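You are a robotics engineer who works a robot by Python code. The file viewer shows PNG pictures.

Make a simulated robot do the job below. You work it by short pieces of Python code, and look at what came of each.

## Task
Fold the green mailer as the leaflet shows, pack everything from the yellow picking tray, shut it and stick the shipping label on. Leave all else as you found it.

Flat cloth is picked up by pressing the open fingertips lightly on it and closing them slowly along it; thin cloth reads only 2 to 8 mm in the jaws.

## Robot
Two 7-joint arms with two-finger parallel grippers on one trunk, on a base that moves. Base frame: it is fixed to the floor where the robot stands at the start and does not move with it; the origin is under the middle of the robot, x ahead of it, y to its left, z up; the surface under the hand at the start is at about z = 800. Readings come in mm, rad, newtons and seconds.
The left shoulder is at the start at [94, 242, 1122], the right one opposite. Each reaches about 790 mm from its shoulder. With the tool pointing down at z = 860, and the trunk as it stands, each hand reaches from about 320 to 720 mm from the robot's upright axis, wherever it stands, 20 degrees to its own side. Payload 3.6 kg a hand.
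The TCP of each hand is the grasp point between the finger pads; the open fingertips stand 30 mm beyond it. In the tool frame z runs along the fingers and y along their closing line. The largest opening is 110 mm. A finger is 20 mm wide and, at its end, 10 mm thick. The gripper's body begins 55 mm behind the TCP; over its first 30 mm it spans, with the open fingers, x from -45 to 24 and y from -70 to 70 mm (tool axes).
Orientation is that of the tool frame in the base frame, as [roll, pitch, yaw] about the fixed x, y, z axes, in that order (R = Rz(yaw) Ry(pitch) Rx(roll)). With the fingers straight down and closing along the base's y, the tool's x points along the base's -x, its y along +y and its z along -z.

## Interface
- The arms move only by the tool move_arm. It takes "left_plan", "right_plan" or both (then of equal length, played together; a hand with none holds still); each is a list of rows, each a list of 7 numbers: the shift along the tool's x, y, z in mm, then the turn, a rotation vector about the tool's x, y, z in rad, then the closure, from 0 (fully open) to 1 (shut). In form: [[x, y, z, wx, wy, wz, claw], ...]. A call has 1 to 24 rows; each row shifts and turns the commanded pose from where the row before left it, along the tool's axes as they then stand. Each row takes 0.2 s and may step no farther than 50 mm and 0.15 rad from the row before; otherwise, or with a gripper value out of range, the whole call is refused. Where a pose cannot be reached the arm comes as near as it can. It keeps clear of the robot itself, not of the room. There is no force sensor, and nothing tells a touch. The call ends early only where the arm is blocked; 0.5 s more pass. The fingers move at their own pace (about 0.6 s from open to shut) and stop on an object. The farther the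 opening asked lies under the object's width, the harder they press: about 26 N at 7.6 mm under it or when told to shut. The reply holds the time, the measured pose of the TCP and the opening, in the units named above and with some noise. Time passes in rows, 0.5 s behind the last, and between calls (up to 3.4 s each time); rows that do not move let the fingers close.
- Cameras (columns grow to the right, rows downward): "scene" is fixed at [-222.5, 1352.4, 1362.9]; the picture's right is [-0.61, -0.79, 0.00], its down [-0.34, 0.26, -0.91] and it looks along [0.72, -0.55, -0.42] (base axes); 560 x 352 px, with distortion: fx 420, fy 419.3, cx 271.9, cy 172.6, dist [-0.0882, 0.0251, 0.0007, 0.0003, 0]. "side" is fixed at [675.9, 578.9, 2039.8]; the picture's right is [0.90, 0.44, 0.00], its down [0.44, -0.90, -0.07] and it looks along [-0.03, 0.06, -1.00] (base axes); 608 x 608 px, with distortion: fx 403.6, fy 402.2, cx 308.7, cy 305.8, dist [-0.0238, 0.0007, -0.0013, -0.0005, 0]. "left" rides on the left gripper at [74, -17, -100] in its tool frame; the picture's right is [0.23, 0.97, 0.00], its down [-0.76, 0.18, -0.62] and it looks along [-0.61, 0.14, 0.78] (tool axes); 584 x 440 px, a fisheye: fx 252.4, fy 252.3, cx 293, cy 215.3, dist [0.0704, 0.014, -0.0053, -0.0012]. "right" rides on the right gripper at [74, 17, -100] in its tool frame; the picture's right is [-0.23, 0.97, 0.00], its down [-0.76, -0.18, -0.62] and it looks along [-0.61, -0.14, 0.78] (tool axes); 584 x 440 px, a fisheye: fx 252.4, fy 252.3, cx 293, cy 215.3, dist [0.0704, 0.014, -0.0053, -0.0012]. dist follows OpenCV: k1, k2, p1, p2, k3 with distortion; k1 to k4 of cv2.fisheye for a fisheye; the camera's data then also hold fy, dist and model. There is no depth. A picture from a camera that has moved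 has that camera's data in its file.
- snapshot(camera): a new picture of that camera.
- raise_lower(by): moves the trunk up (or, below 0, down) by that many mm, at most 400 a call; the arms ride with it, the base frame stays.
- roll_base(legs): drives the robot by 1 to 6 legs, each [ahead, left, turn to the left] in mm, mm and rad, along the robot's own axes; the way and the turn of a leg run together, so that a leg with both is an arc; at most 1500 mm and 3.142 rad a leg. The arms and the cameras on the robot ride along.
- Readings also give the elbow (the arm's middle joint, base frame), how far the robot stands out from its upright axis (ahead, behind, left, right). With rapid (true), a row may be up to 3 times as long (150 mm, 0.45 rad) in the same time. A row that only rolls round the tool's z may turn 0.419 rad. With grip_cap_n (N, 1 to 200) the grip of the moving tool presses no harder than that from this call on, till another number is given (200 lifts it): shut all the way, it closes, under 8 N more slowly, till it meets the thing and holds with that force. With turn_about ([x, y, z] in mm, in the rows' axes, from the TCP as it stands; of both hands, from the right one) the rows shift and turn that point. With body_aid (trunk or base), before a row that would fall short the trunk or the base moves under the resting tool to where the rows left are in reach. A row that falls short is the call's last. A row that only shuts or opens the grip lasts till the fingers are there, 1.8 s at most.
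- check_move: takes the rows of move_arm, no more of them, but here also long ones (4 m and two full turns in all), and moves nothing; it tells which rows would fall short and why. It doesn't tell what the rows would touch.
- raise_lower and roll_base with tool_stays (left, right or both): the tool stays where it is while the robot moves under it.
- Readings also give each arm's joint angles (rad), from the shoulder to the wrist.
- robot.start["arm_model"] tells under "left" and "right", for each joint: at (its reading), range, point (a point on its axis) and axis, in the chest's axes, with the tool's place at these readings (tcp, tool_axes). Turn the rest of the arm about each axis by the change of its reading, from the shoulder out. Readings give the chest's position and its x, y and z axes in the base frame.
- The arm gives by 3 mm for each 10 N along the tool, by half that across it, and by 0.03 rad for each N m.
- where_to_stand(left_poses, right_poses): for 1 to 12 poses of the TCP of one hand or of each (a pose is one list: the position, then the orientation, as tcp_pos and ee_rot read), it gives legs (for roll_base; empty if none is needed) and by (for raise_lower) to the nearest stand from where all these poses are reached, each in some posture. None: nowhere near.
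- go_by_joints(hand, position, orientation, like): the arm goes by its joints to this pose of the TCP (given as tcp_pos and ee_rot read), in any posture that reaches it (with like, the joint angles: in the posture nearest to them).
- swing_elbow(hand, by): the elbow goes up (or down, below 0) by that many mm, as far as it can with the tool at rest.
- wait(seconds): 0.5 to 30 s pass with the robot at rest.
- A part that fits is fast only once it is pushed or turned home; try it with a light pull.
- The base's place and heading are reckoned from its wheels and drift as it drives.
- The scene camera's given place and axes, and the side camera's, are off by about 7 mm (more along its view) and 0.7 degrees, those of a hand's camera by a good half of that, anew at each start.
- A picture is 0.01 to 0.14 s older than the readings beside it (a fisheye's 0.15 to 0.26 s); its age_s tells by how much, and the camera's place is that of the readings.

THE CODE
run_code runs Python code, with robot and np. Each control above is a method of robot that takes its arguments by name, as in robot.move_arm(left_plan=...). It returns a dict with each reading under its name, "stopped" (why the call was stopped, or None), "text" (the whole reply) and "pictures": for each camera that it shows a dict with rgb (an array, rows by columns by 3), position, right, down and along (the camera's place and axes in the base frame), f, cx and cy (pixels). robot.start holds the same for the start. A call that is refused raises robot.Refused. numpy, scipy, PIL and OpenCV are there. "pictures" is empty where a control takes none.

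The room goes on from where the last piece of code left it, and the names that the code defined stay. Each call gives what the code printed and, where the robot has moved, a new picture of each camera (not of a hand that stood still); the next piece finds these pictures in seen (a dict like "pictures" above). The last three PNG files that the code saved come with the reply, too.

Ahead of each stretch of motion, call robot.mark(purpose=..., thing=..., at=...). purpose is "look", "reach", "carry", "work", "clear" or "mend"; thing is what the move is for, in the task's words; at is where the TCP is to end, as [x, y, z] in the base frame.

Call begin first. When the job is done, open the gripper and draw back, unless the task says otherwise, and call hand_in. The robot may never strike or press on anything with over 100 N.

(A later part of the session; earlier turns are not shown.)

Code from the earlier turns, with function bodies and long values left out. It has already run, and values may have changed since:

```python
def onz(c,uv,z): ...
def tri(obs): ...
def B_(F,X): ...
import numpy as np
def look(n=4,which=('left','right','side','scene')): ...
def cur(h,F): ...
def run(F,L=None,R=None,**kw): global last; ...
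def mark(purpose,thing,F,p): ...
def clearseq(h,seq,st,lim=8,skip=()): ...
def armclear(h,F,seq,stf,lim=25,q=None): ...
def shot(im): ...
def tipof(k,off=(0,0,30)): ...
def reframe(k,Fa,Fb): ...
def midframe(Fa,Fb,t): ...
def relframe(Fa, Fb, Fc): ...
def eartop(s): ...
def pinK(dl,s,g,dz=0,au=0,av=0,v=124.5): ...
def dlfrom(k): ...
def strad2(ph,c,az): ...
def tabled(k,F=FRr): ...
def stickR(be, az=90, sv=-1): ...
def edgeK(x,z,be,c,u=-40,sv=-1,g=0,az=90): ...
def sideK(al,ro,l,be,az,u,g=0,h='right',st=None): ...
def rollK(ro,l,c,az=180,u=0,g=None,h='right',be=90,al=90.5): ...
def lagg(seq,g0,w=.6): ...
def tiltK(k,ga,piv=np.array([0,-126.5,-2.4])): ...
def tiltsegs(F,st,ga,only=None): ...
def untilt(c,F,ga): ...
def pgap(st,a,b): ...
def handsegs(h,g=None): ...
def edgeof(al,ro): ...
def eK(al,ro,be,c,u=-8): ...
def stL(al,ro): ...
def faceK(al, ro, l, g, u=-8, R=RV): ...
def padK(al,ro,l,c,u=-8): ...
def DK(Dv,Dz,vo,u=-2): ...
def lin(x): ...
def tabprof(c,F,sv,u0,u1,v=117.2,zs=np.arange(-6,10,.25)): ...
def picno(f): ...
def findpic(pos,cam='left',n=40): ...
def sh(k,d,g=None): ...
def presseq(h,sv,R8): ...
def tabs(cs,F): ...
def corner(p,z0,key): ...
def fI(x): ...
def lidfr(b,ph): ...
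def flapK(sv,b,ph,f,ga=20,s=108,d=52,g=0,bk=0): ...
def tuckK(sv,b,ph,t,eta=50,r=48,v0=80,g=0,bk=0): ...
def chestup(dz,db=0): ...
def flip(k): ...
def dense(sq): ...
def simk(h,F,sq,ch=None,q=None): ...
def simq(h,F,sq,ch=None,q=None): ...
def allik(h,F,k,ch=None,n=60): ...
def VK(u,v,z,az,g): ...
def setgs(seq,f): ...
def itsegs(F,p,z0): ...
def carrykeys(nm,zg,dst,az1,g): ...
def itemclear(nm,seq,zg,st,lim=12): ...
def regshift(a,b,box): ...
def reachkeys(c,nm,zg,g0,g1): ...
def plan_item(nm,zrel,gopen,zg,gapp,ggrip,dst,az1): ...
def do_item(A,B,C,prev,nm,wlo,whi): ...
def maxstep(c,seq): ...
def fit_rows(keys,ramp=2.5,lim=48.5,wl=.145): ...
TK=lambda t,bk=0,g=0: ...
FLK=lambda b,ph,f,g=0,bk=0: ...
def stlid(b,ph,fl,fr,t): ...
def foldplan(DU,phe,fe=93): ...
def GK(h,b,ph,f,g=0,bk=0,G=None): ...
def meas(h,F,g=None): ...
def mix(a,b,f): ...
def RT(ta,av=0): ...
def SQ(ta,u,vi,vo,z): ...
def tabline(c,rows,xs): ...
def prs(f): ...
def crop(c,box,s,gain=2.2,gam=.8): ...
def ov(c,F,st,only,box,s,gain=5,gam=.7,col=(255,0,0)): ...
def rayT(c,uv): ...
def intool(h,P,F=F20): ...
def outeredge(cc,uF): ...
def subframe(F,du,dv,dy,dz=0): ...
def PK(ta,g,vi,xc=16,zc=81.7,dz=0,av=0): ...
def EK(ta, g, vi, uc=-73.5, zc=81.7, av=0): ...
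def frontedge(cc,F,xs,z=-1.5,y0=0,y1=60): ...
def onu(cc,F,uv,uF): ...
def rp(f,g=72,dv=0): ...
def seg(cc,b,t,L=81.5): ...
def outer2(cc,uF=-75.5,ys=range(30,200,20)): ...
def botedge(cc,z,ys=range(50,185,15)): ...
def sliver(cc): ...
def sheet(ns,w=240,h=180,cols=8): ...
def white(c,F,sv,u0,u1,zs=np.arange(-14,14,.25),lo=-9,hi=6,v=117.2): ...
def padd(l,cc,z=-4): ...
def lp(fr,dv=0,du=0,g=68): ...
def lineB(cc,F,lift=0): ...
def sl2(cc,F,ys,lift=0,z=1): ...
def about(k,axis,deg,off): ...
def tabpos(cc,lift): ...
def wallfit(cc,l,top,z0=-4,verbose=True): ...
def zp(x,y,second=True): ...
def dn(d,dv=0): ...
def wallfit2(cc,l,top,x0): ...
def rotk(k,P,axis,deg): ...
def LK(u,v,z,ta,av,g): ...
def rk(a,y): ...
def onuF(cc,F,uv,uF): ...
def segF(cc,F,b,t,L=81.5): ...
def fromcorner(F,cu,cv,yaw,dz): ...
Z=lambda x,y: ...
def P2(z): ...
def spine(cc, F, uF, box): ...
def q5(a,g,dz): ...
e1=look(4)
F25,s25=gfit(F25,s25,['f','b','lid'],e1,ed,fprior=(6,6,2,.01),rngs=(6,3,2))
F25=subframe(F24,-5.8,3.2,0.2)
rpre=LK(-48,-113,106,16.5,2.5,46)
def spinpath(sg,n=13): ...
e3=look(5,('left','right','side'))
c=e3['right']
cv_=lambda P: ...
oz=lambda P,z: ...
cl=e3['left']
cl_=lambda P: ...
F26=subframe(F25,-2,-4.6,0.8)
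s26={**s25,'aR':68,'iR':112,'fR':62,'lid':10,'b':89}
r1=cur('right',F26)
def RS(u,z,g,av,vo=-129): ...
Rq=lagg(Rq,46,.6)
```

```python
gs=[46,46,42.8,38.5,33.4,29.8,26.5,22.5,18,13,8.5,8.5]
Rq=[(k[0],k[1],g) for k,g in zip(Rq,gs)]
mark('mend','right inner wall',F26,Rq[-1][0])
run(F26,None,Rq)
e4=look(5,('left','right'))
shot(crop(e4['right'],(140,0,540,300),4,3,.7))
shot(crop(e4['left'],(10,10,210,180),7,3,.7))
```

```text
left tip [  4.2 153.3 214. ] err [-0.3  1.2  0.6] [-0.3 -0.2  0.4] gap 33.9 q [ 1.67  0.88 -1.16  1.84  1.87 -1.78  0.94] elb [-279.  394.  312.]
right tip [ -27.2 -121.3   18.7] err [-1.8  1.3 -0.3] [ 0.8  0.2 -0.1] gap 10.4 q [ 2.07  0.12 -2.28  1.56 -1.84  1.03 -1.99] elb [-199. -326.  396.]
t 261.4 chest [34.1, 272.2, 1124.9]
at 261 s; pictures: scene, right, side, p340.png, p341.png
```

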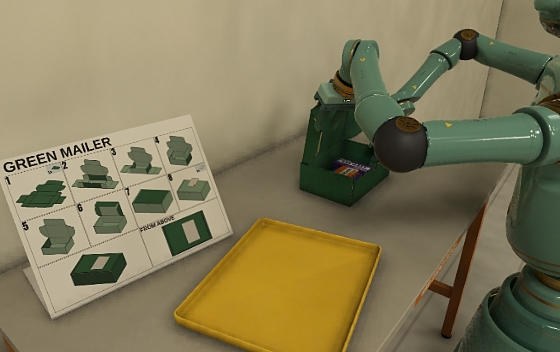

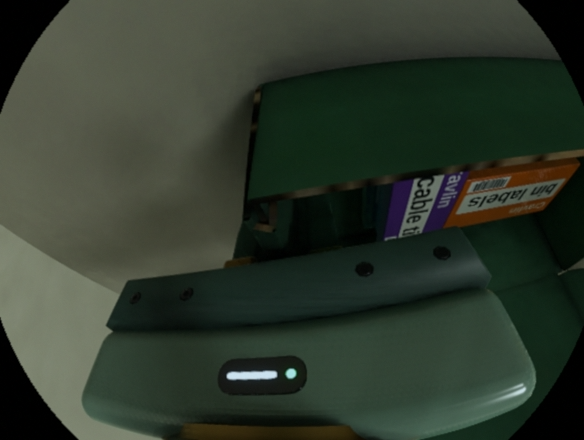

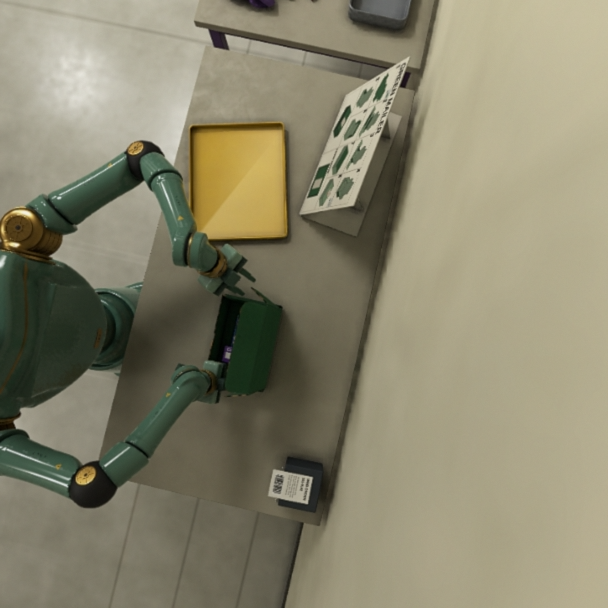

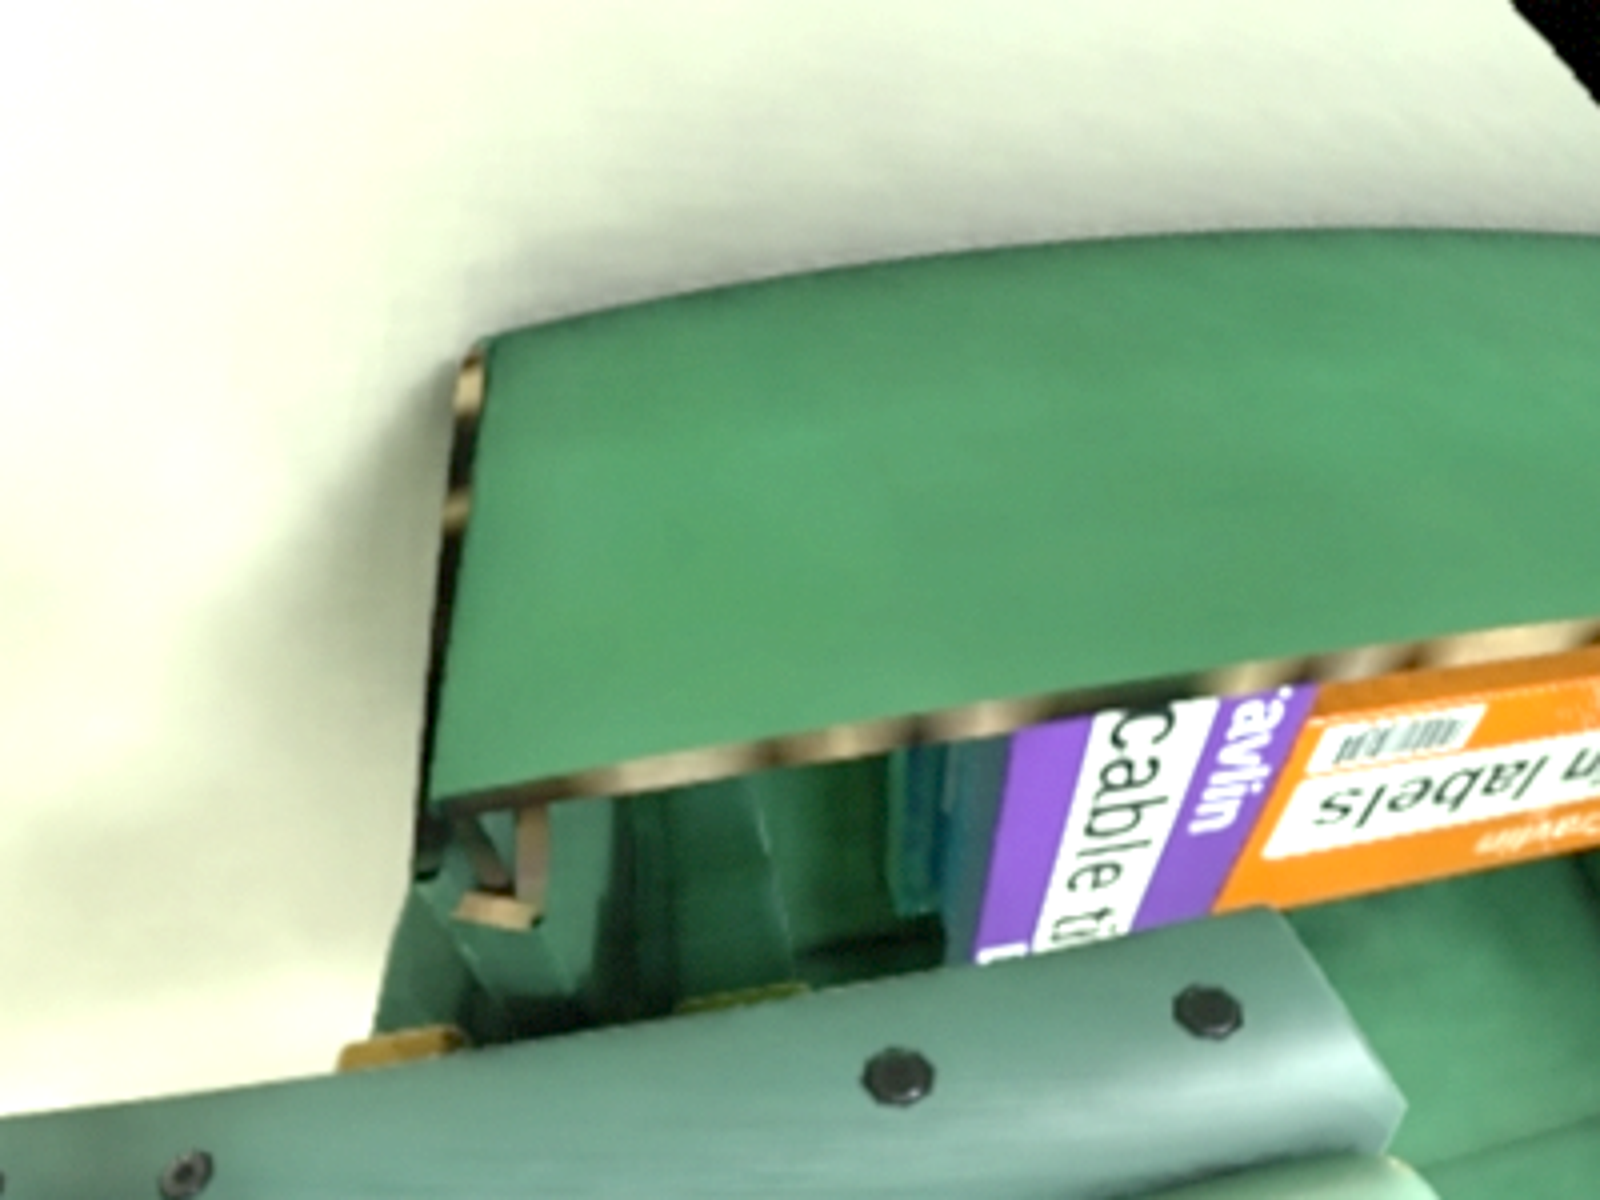

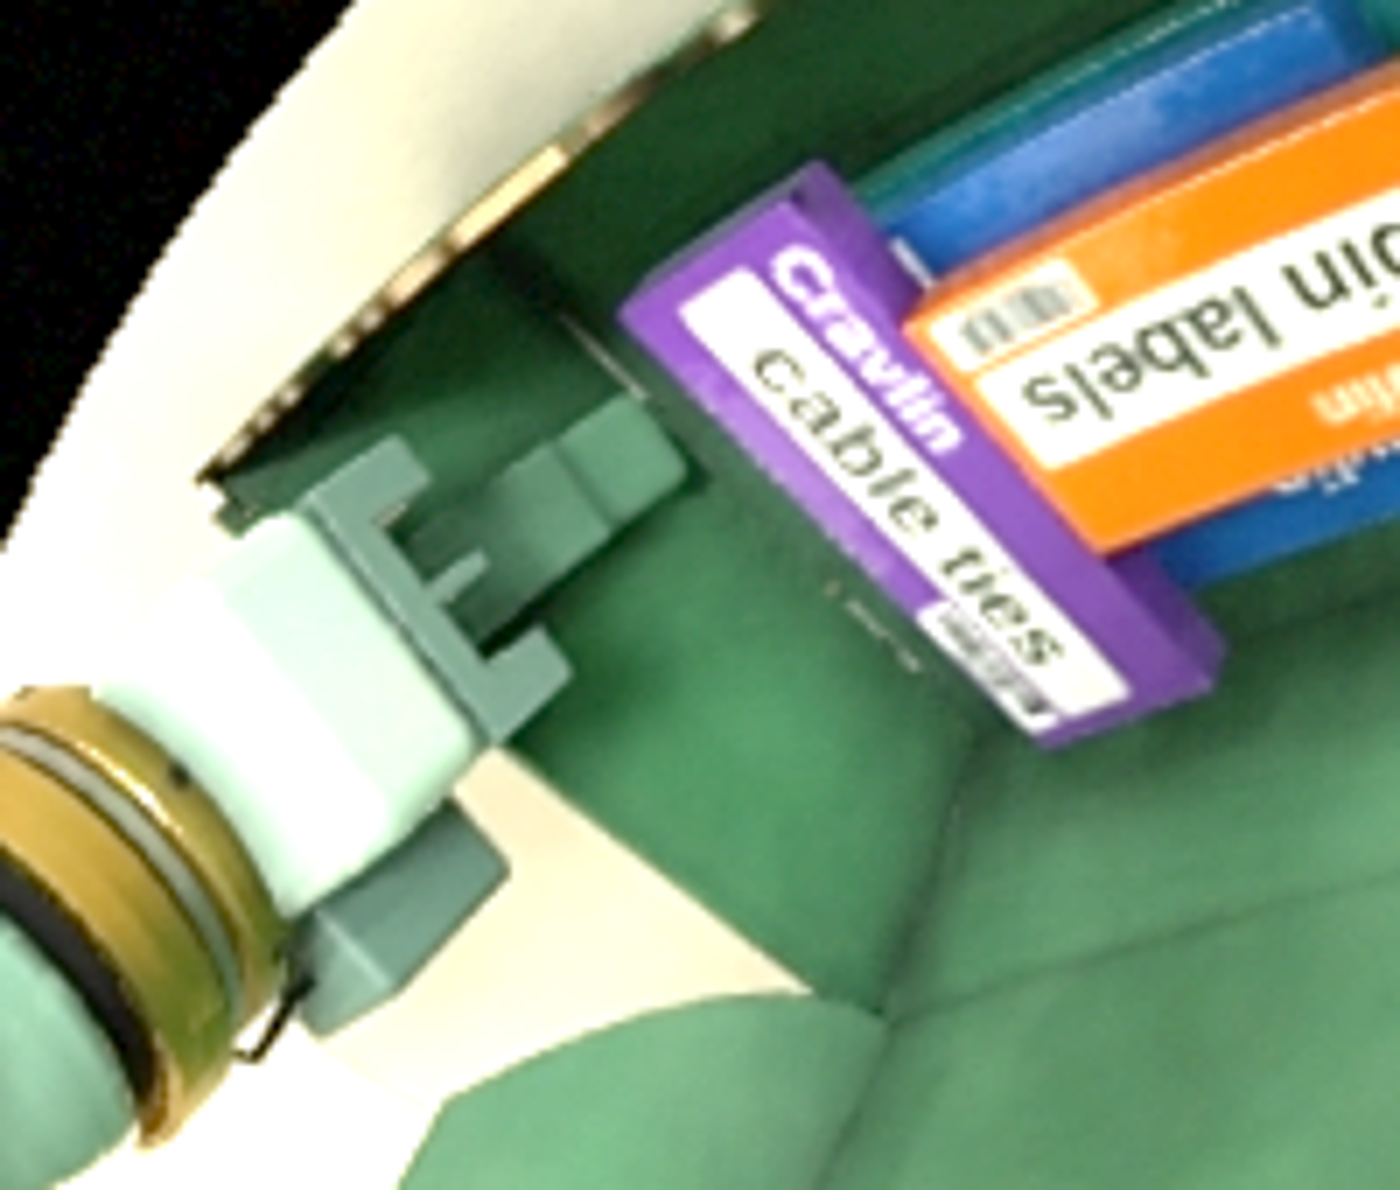

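```python
c=e4['right']
print(frontedge(c,F26,range(280,520,25),y0=45,y1=100))
m=meas('right',F26); rib=m[0]+m[1]@[24,0,-55]; print('rib',rib.round(1),'cam',B_(F26,c['position']).round(1))
P=np.array([(455,915),(532,928),(465,893),(540,905),(417,880)])/4+[140,0]-.5
for uF in (-76,-78,-80): print(uF,onuF(c,F26,P,uF).round(1).tolist())
print(spine(c,F26,-78,(256,225,272,238)))
print('foot',B_(F26,onz(c,np.array([(478,342),(500,332)])/4+[140,0]-.5,F26['o'][2]-1.5)).round(1))
```

```text
(np.float64(-75.4), np.float64(-1.08), array([[ -79.9,  -79.6,  -79.4,  -79.1,  -78.9,  -78.7,  -78.4,  -78.1,  -77.8,  -77.4],
       [-113.1, -100.2,  -87.5,  -74.7,  -61.7,  -48.3,  -34.3,  -19.4,   -3.3,   14.4]]))
rib [ -74.  -119.    93.5] cam [-134.8  -99.3  122.9]
-76 [[-76.0, -123.0, 83.1], [-76.0, -117.1, 85.2], [-76.0, -122.3, 81.3], [-76.0, -116.5, 83.4], [-76.0, -126.3, 79.3]]
-78 [[-78.0, -122.2, 84.4], [-78.0, -116.5, 86.5], [-78.0, -121.5, 82.7], [-78.0, -115.9, 84.7], [-78.0, -125.4, 80.8]]
-80 [[-80.0, -121.4, 85.8], [-80.0, -115.9, 87.8], [-80.0, -120.7, 84.1], [-80.0, -115.3, 86.1], [-80.0, -124.5, 82.3]]
(np.float64(-19.9), [[-78.0, -121.4, 85.0], [-78.0, -116.9, 86.5]])
foot [[ -79.4 -124.4   -1.5]
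 [ -80.  -121.2   -1.5]]
at 261 s; pictures: none, as the robot has not moved
```

```python
P=[LK(-23.6,-123,13,16.5,2.5,8.5),LK(-22.2,-123,7,16.5,2.5,8.5),LK(-22.6,-123,2,16.5,2.5,8.5),LK(-23.8,-123,-2,16.5,2.5,8.5),LK(-24.5,-123,-4.5,16.5,2.5,8.5)]
P+=[P[-1]]*3
mark('work','right inner wall',F26,P[-1][0])
run(F26,None,P)
e5=look(5,('left','right'))
c=e5['right']; m=meas('right',F26); print('rib',(m[0]+m[1]@[24,0,-55]).round(1)); print(frontedge(c,F26,range(280,520,25),y0=45,y1=110)[:2])
shot(crop(e5['right'],(200,150,360,290),9,3.5,.7))
shot(crop(e5['left'],(10,10,210,180),7,3,.7))
```

```text
left tip [  3.  152.2 214.9] err [-1.6  0.1  1.5] [-0.3 -0.3  0.2] gap 33.9 q [ 1.66  0.88 -1.16  1.83  1.86 -1.77  0.94] elb [-279.  393.  311.]
right tip [ -26.2 -122.5    8.2] err [-1.3 -0.1 12.8] [1.3 0.8 0. ] gap 10.0 q [ 2.    0.13 -2.24  1.52 -1.88  1.06 -2.03] elb [-198. -332.  379.]
t 263.0 chest [30.5, 271.5, 1127.4]
rib [ -72.3 -120.9   83.5]
(np.float64(-76.3), np.float64(-0.88))
at 263 s; pictures: scene, right, side, p342.png, p343.png
```

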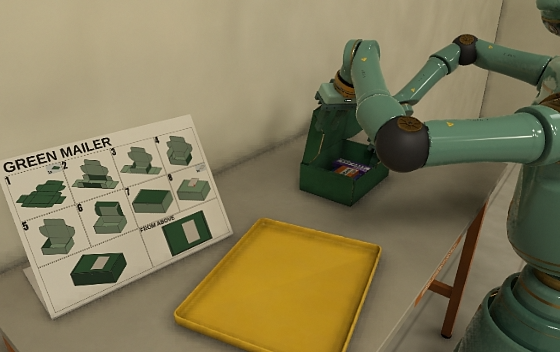

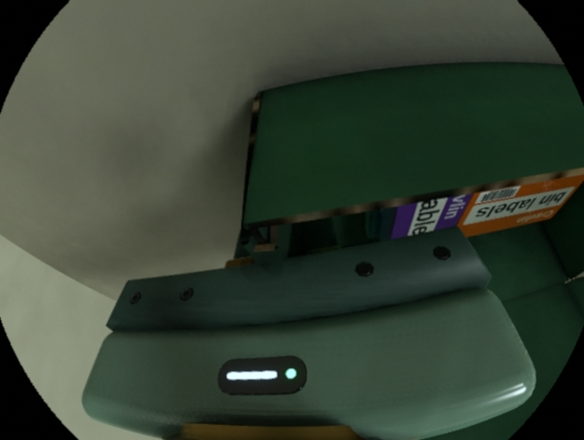

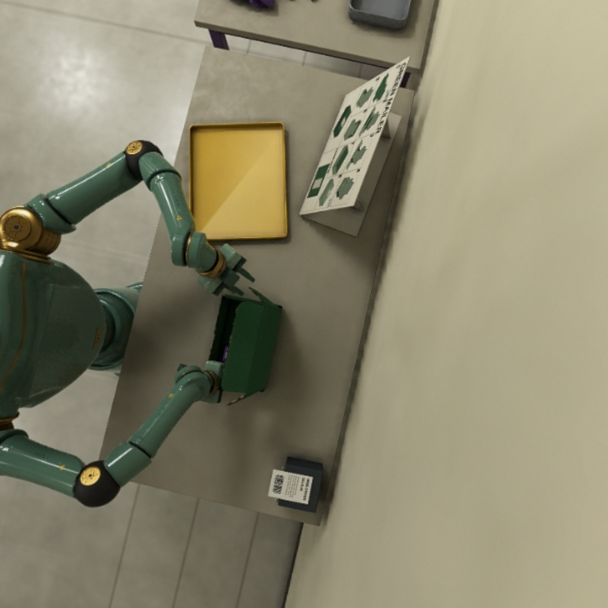

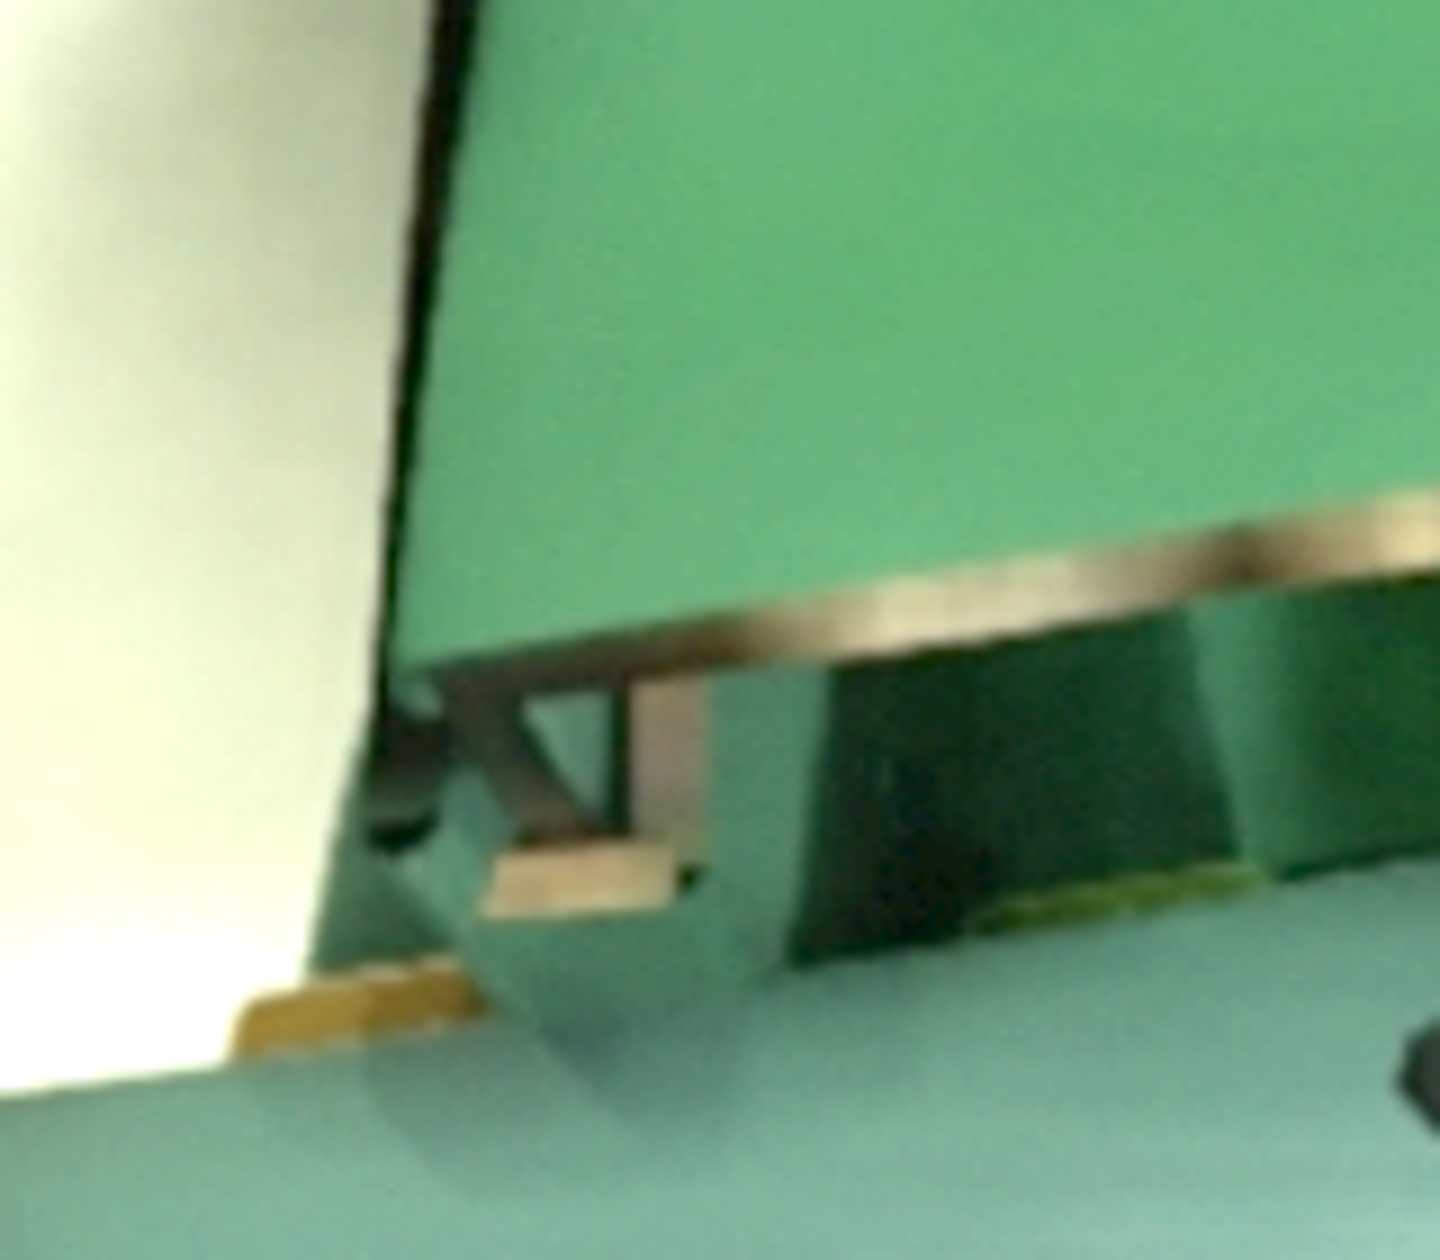

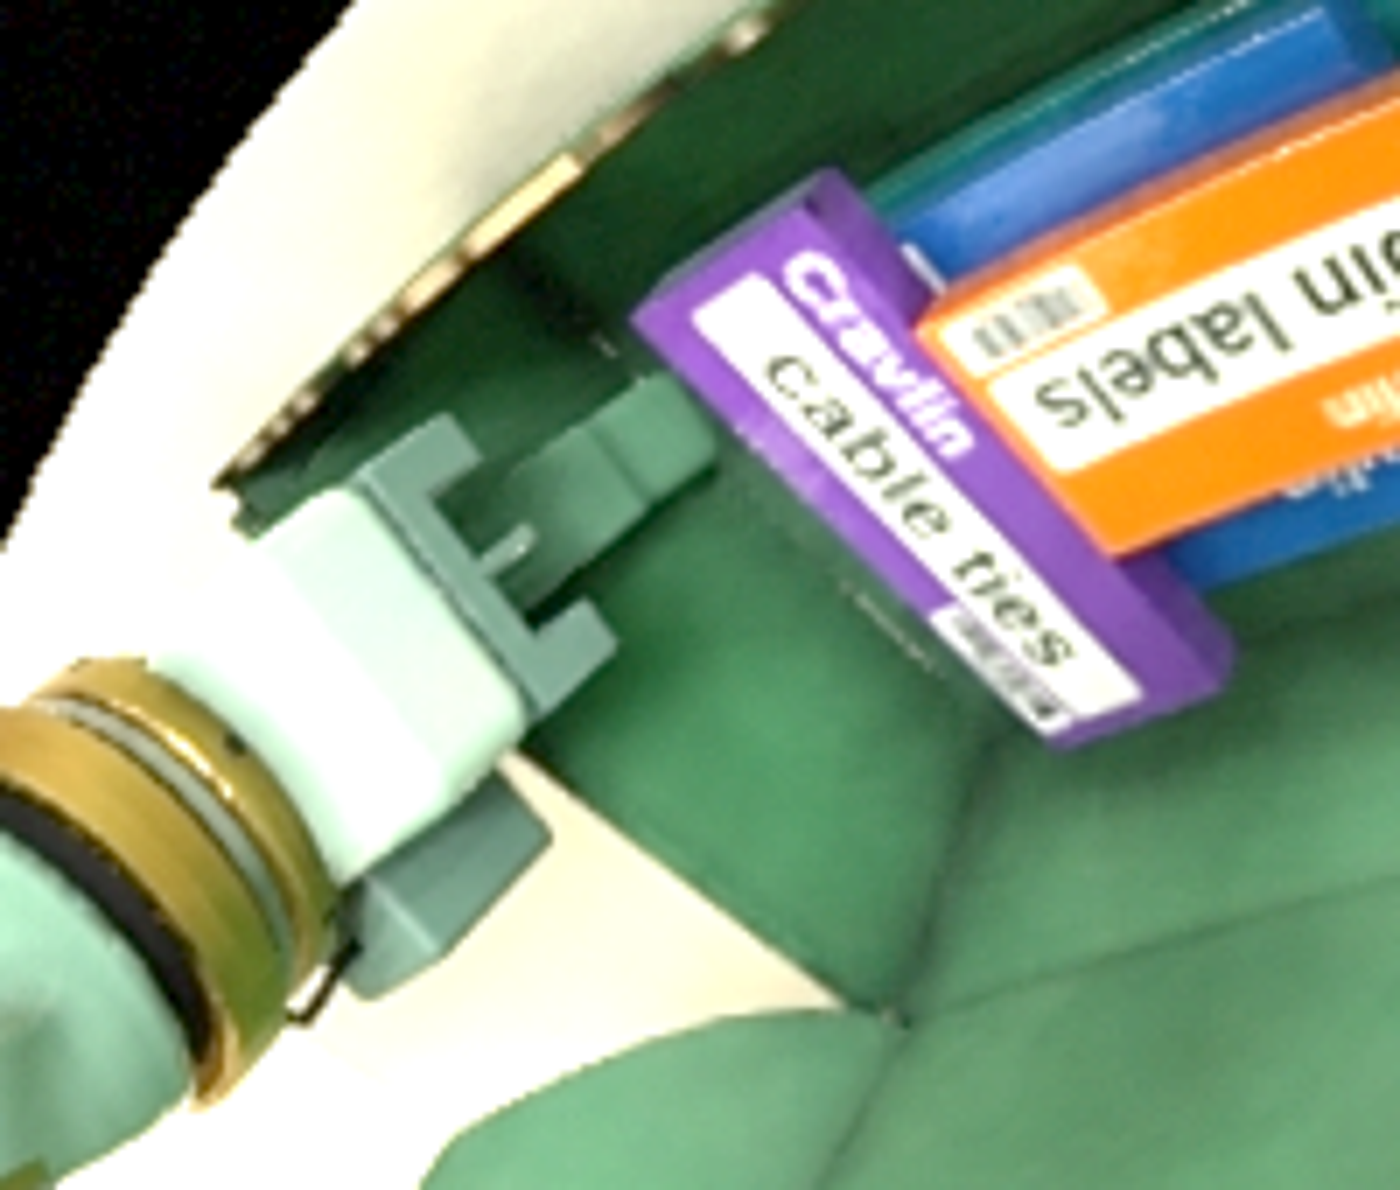

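```python
c=e5['right']
print(spine(c,F26,-77,(255,246,274,258)))
P=np.array([(482,918),(670,905),(500,850),(672,842),(372,845),(440,825)])/9+[200,150]-.5
print(onuF(c,F26,P[:4],-77).round(1).tolist(),onuF(c,F26,P[4:],-80.7).round(1).tolist())
e6=look(16,('left',))
shot(crop(e6['left'],(70,35,170,125),14,4,.7))
c=e6['left']
print(spine(e1['left'],F25,-78,(324,204,348,218)))
```

```text
(np.float64(-3.7), [[-77.0, -123.0, 82.5], [-77.0, -118.0, 82.8]])
[[-77.0, -123.5, 82.3], [-77.0, -117.8, 82.8], [-77.0, -123.0, 80.1], [-77.0, -117.7, 80.7]] [[-80.7, -125.6, 81.6], [-80.7, -123.5, 81.2]]
(np.float64(7.3), [[-78.0, 120.3, 83.7], [-78.0, 125.4, 83.1]])
at 263 s; pictures: p344.png
```

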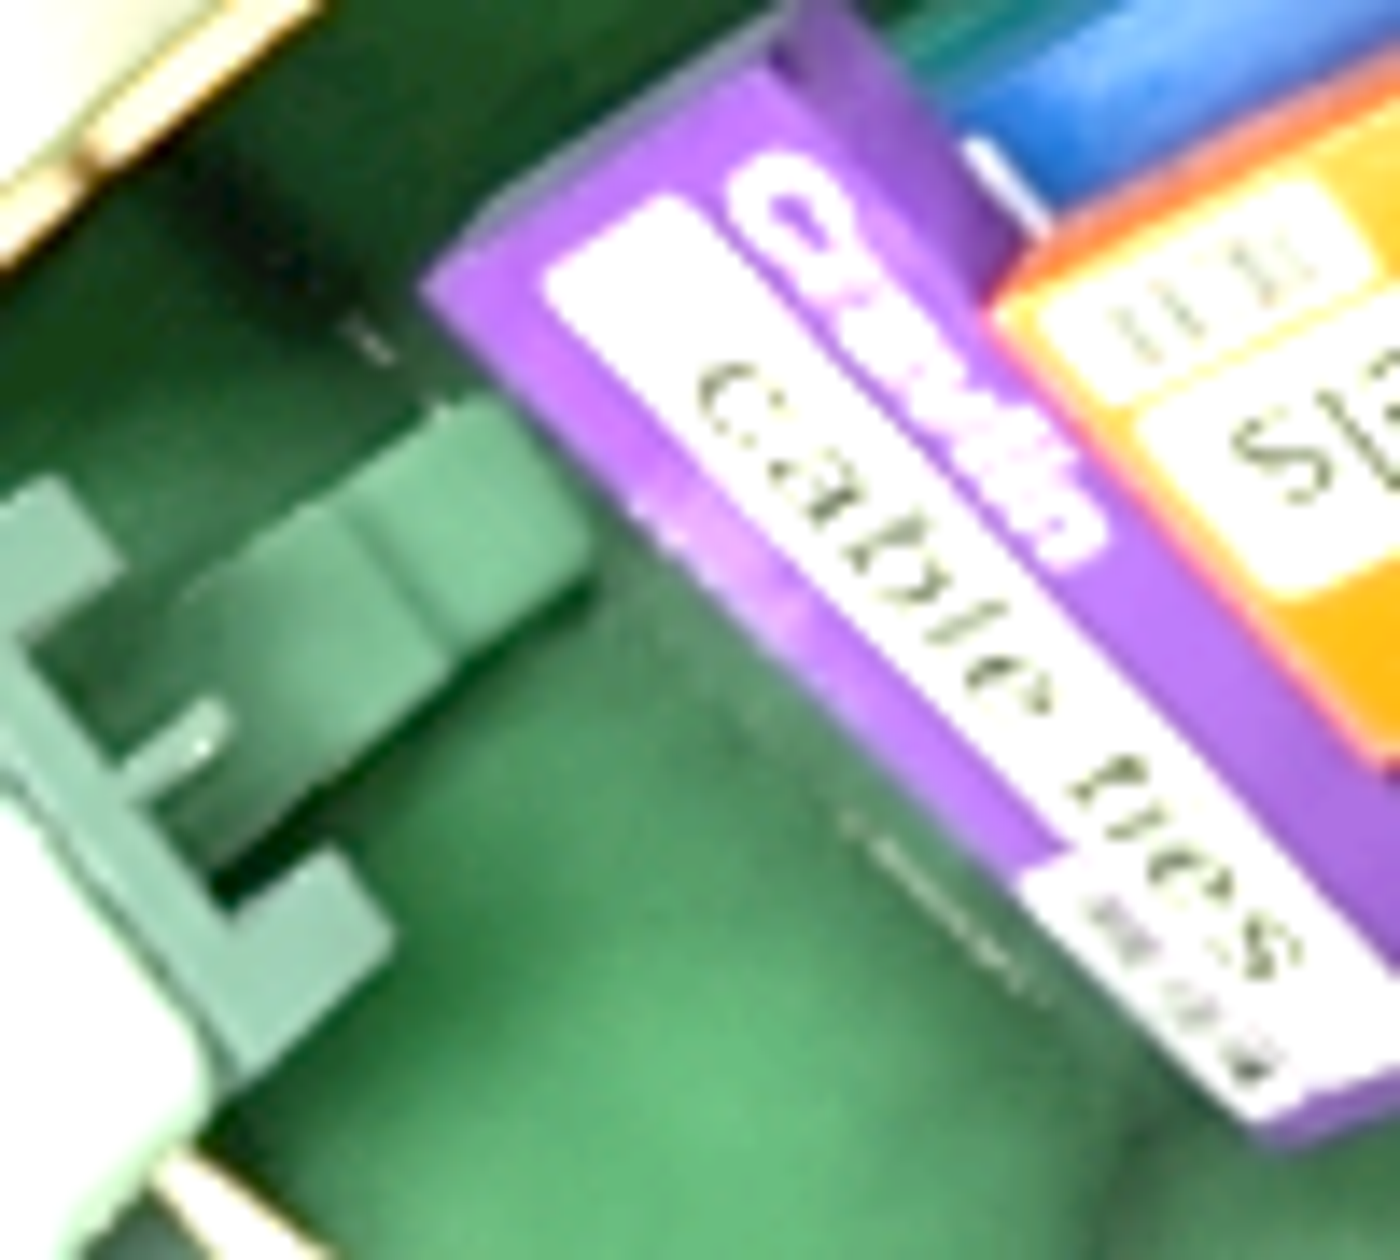

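```python
k=cur('right',F26)
P=[(k[0],k[1],20),LK(-24,-123,8,16.5,2.5,30),LK(-27.5,-122.5,22,16.5,2.5,34)]
mark('clear','right inner wall',F26,P[-1][0])
run(F26,None,P)
e7=look(10,('left','right'))
c=e7['right']; print(frontedge(c,F26,range(280,520,25),y0=45,y1=110)[:2])
shot(crop(e7['right'],(200,130,400,290),8,3.5,.7))
shot(crop(e7['left'],(30,20,180,150),10,4,.7))
```

```text
left tip [  3.5 152.  213.5] err [-1.  -0.1  0.1] [-0.2 -0.1  0.3] gap 33.9 q [ 1.67  0.88 -1.16  1.84  1.86 -1.78  0.94] elb [-278.  394.  315.]
right tip [ -31.1 -122.7   20. ] err [-3.7 -0.2 -2. ] [-0.  -0.1 -0.1] gap 33.6 q [ 2.05  0.13 -2.25  1.57 -1.9   1.09 -1.99] elb [-200. -330.  390.]
t 264.4 chest [33.5, 274.0, 1127.1]
(np.float64(-77.3), np.float64(-0.86))
at 264 s; pictures: scene, right, side, p345.png, p346.png
```

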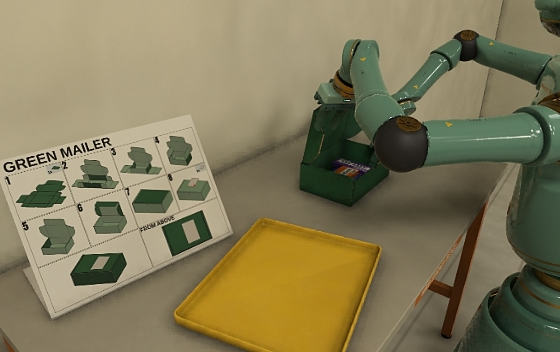

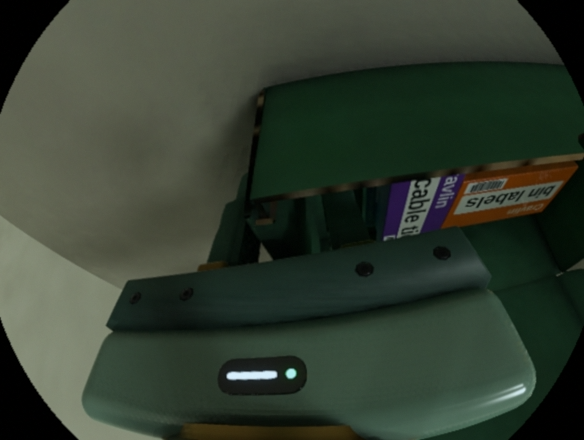

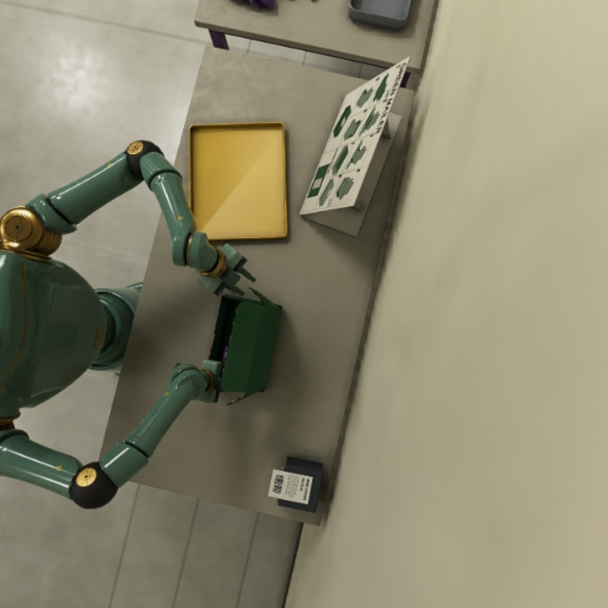

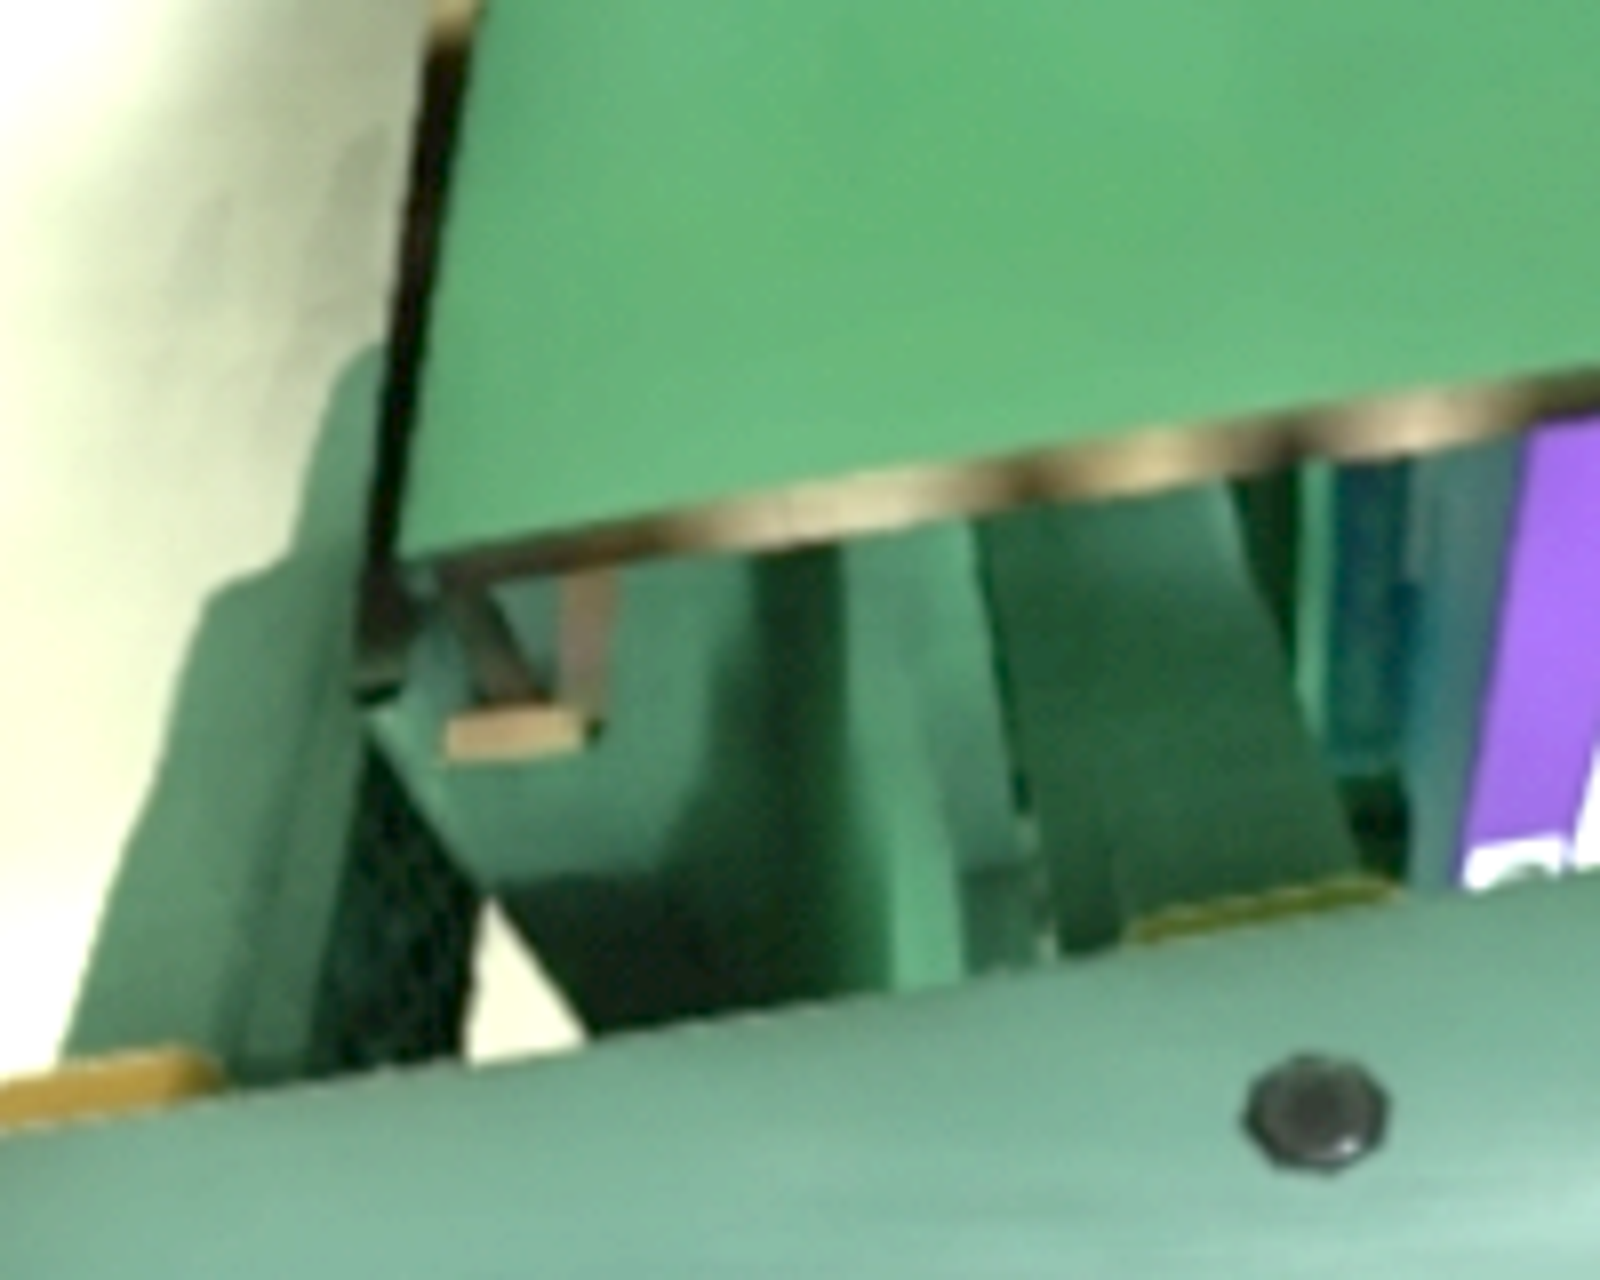

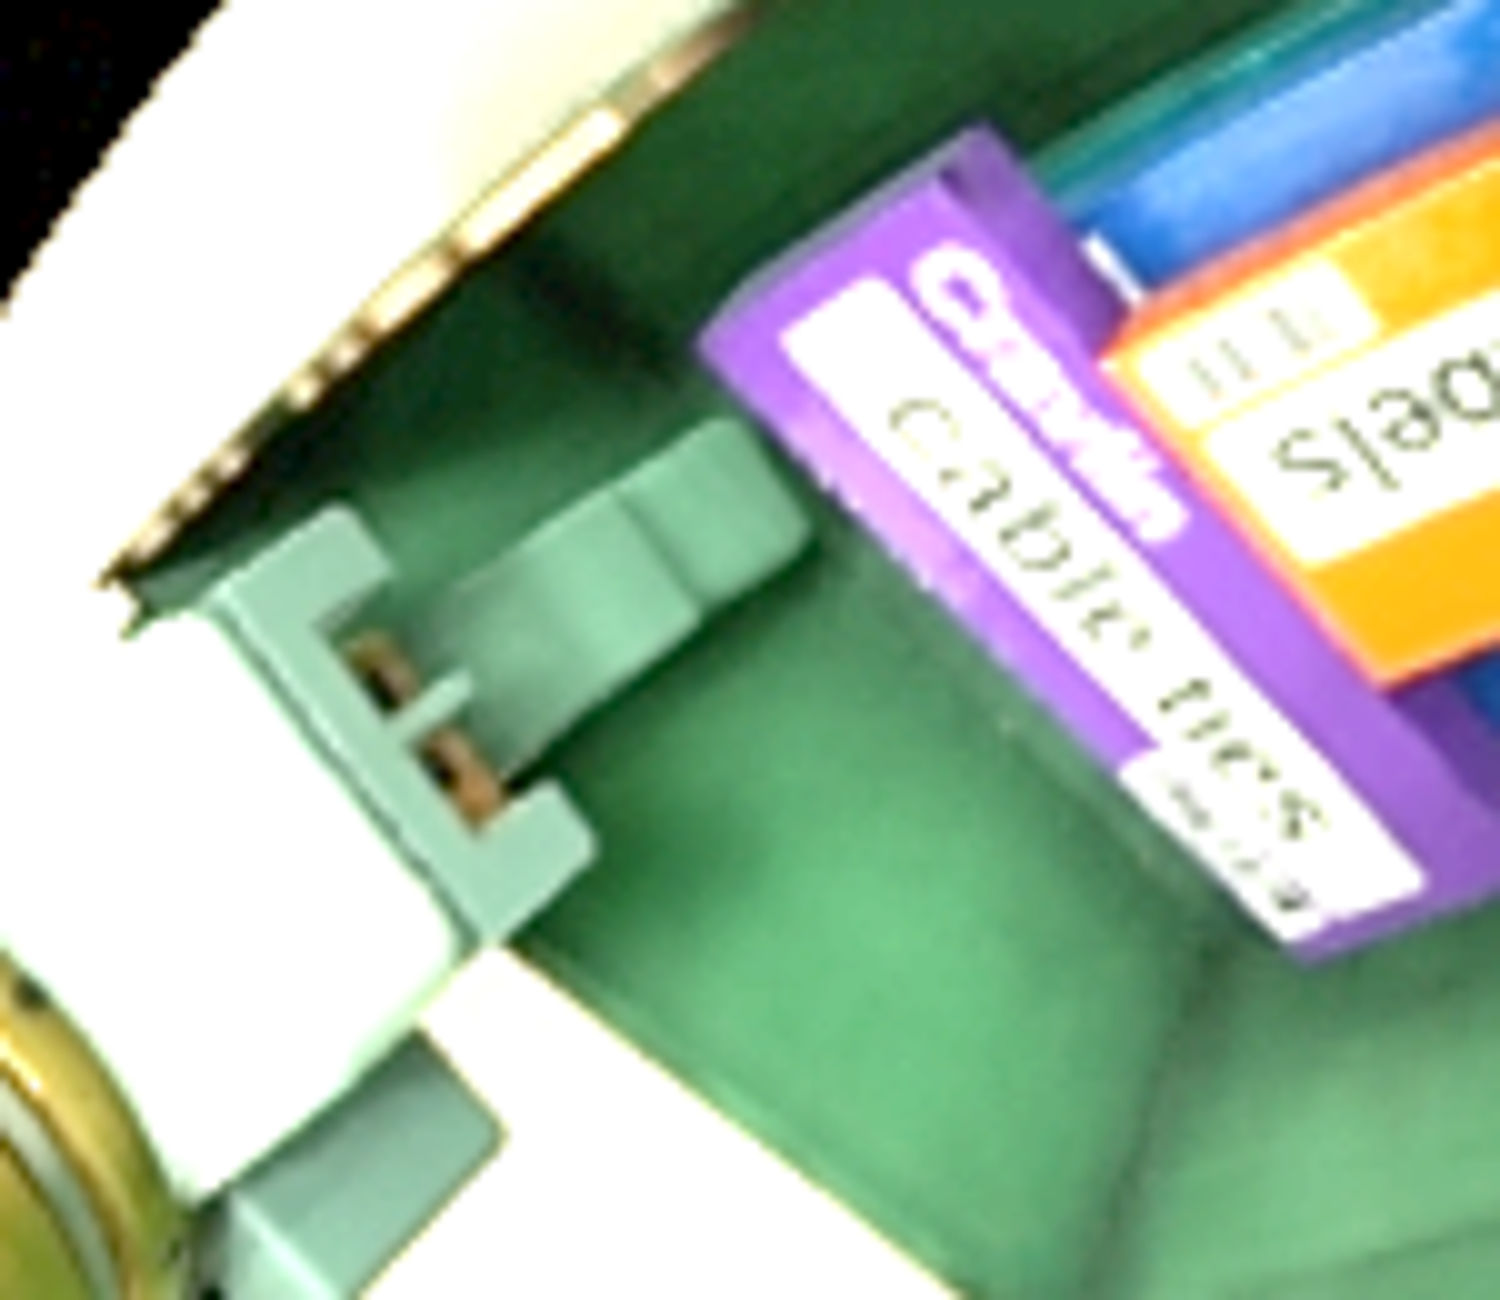

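```python
print(spine(e7['right'],F26,-78,(257,220,272,232)))
e7.update(look(6,('side',)))
s27={**s26,'aR':86,'iR':94,'aL':83,'iL':97,'b':88,'lid':10,'fR':58,'fL':60}
F27=subframe(F26,2.8,2.0,-0.86)
print(B_(F25,F27['o']),F27['ang']-F25['ang'])
shot(ov(e7['left'],F27,s27,None,(20,0,380,280),4.5,2.5,.7))
shot(ov(e7['side'],F27,s27,None,(185,275,305,415),9,2.,.7))
```

```text
(np.float64(-3.7), [[-78.0, -123.3, 81.5], [-78.0, -118.8, 81.9]])
[ 0.77 -2.56  0.  ] -0.05999999999999872
at 264 s; pictures: p347.png, p348.png
```

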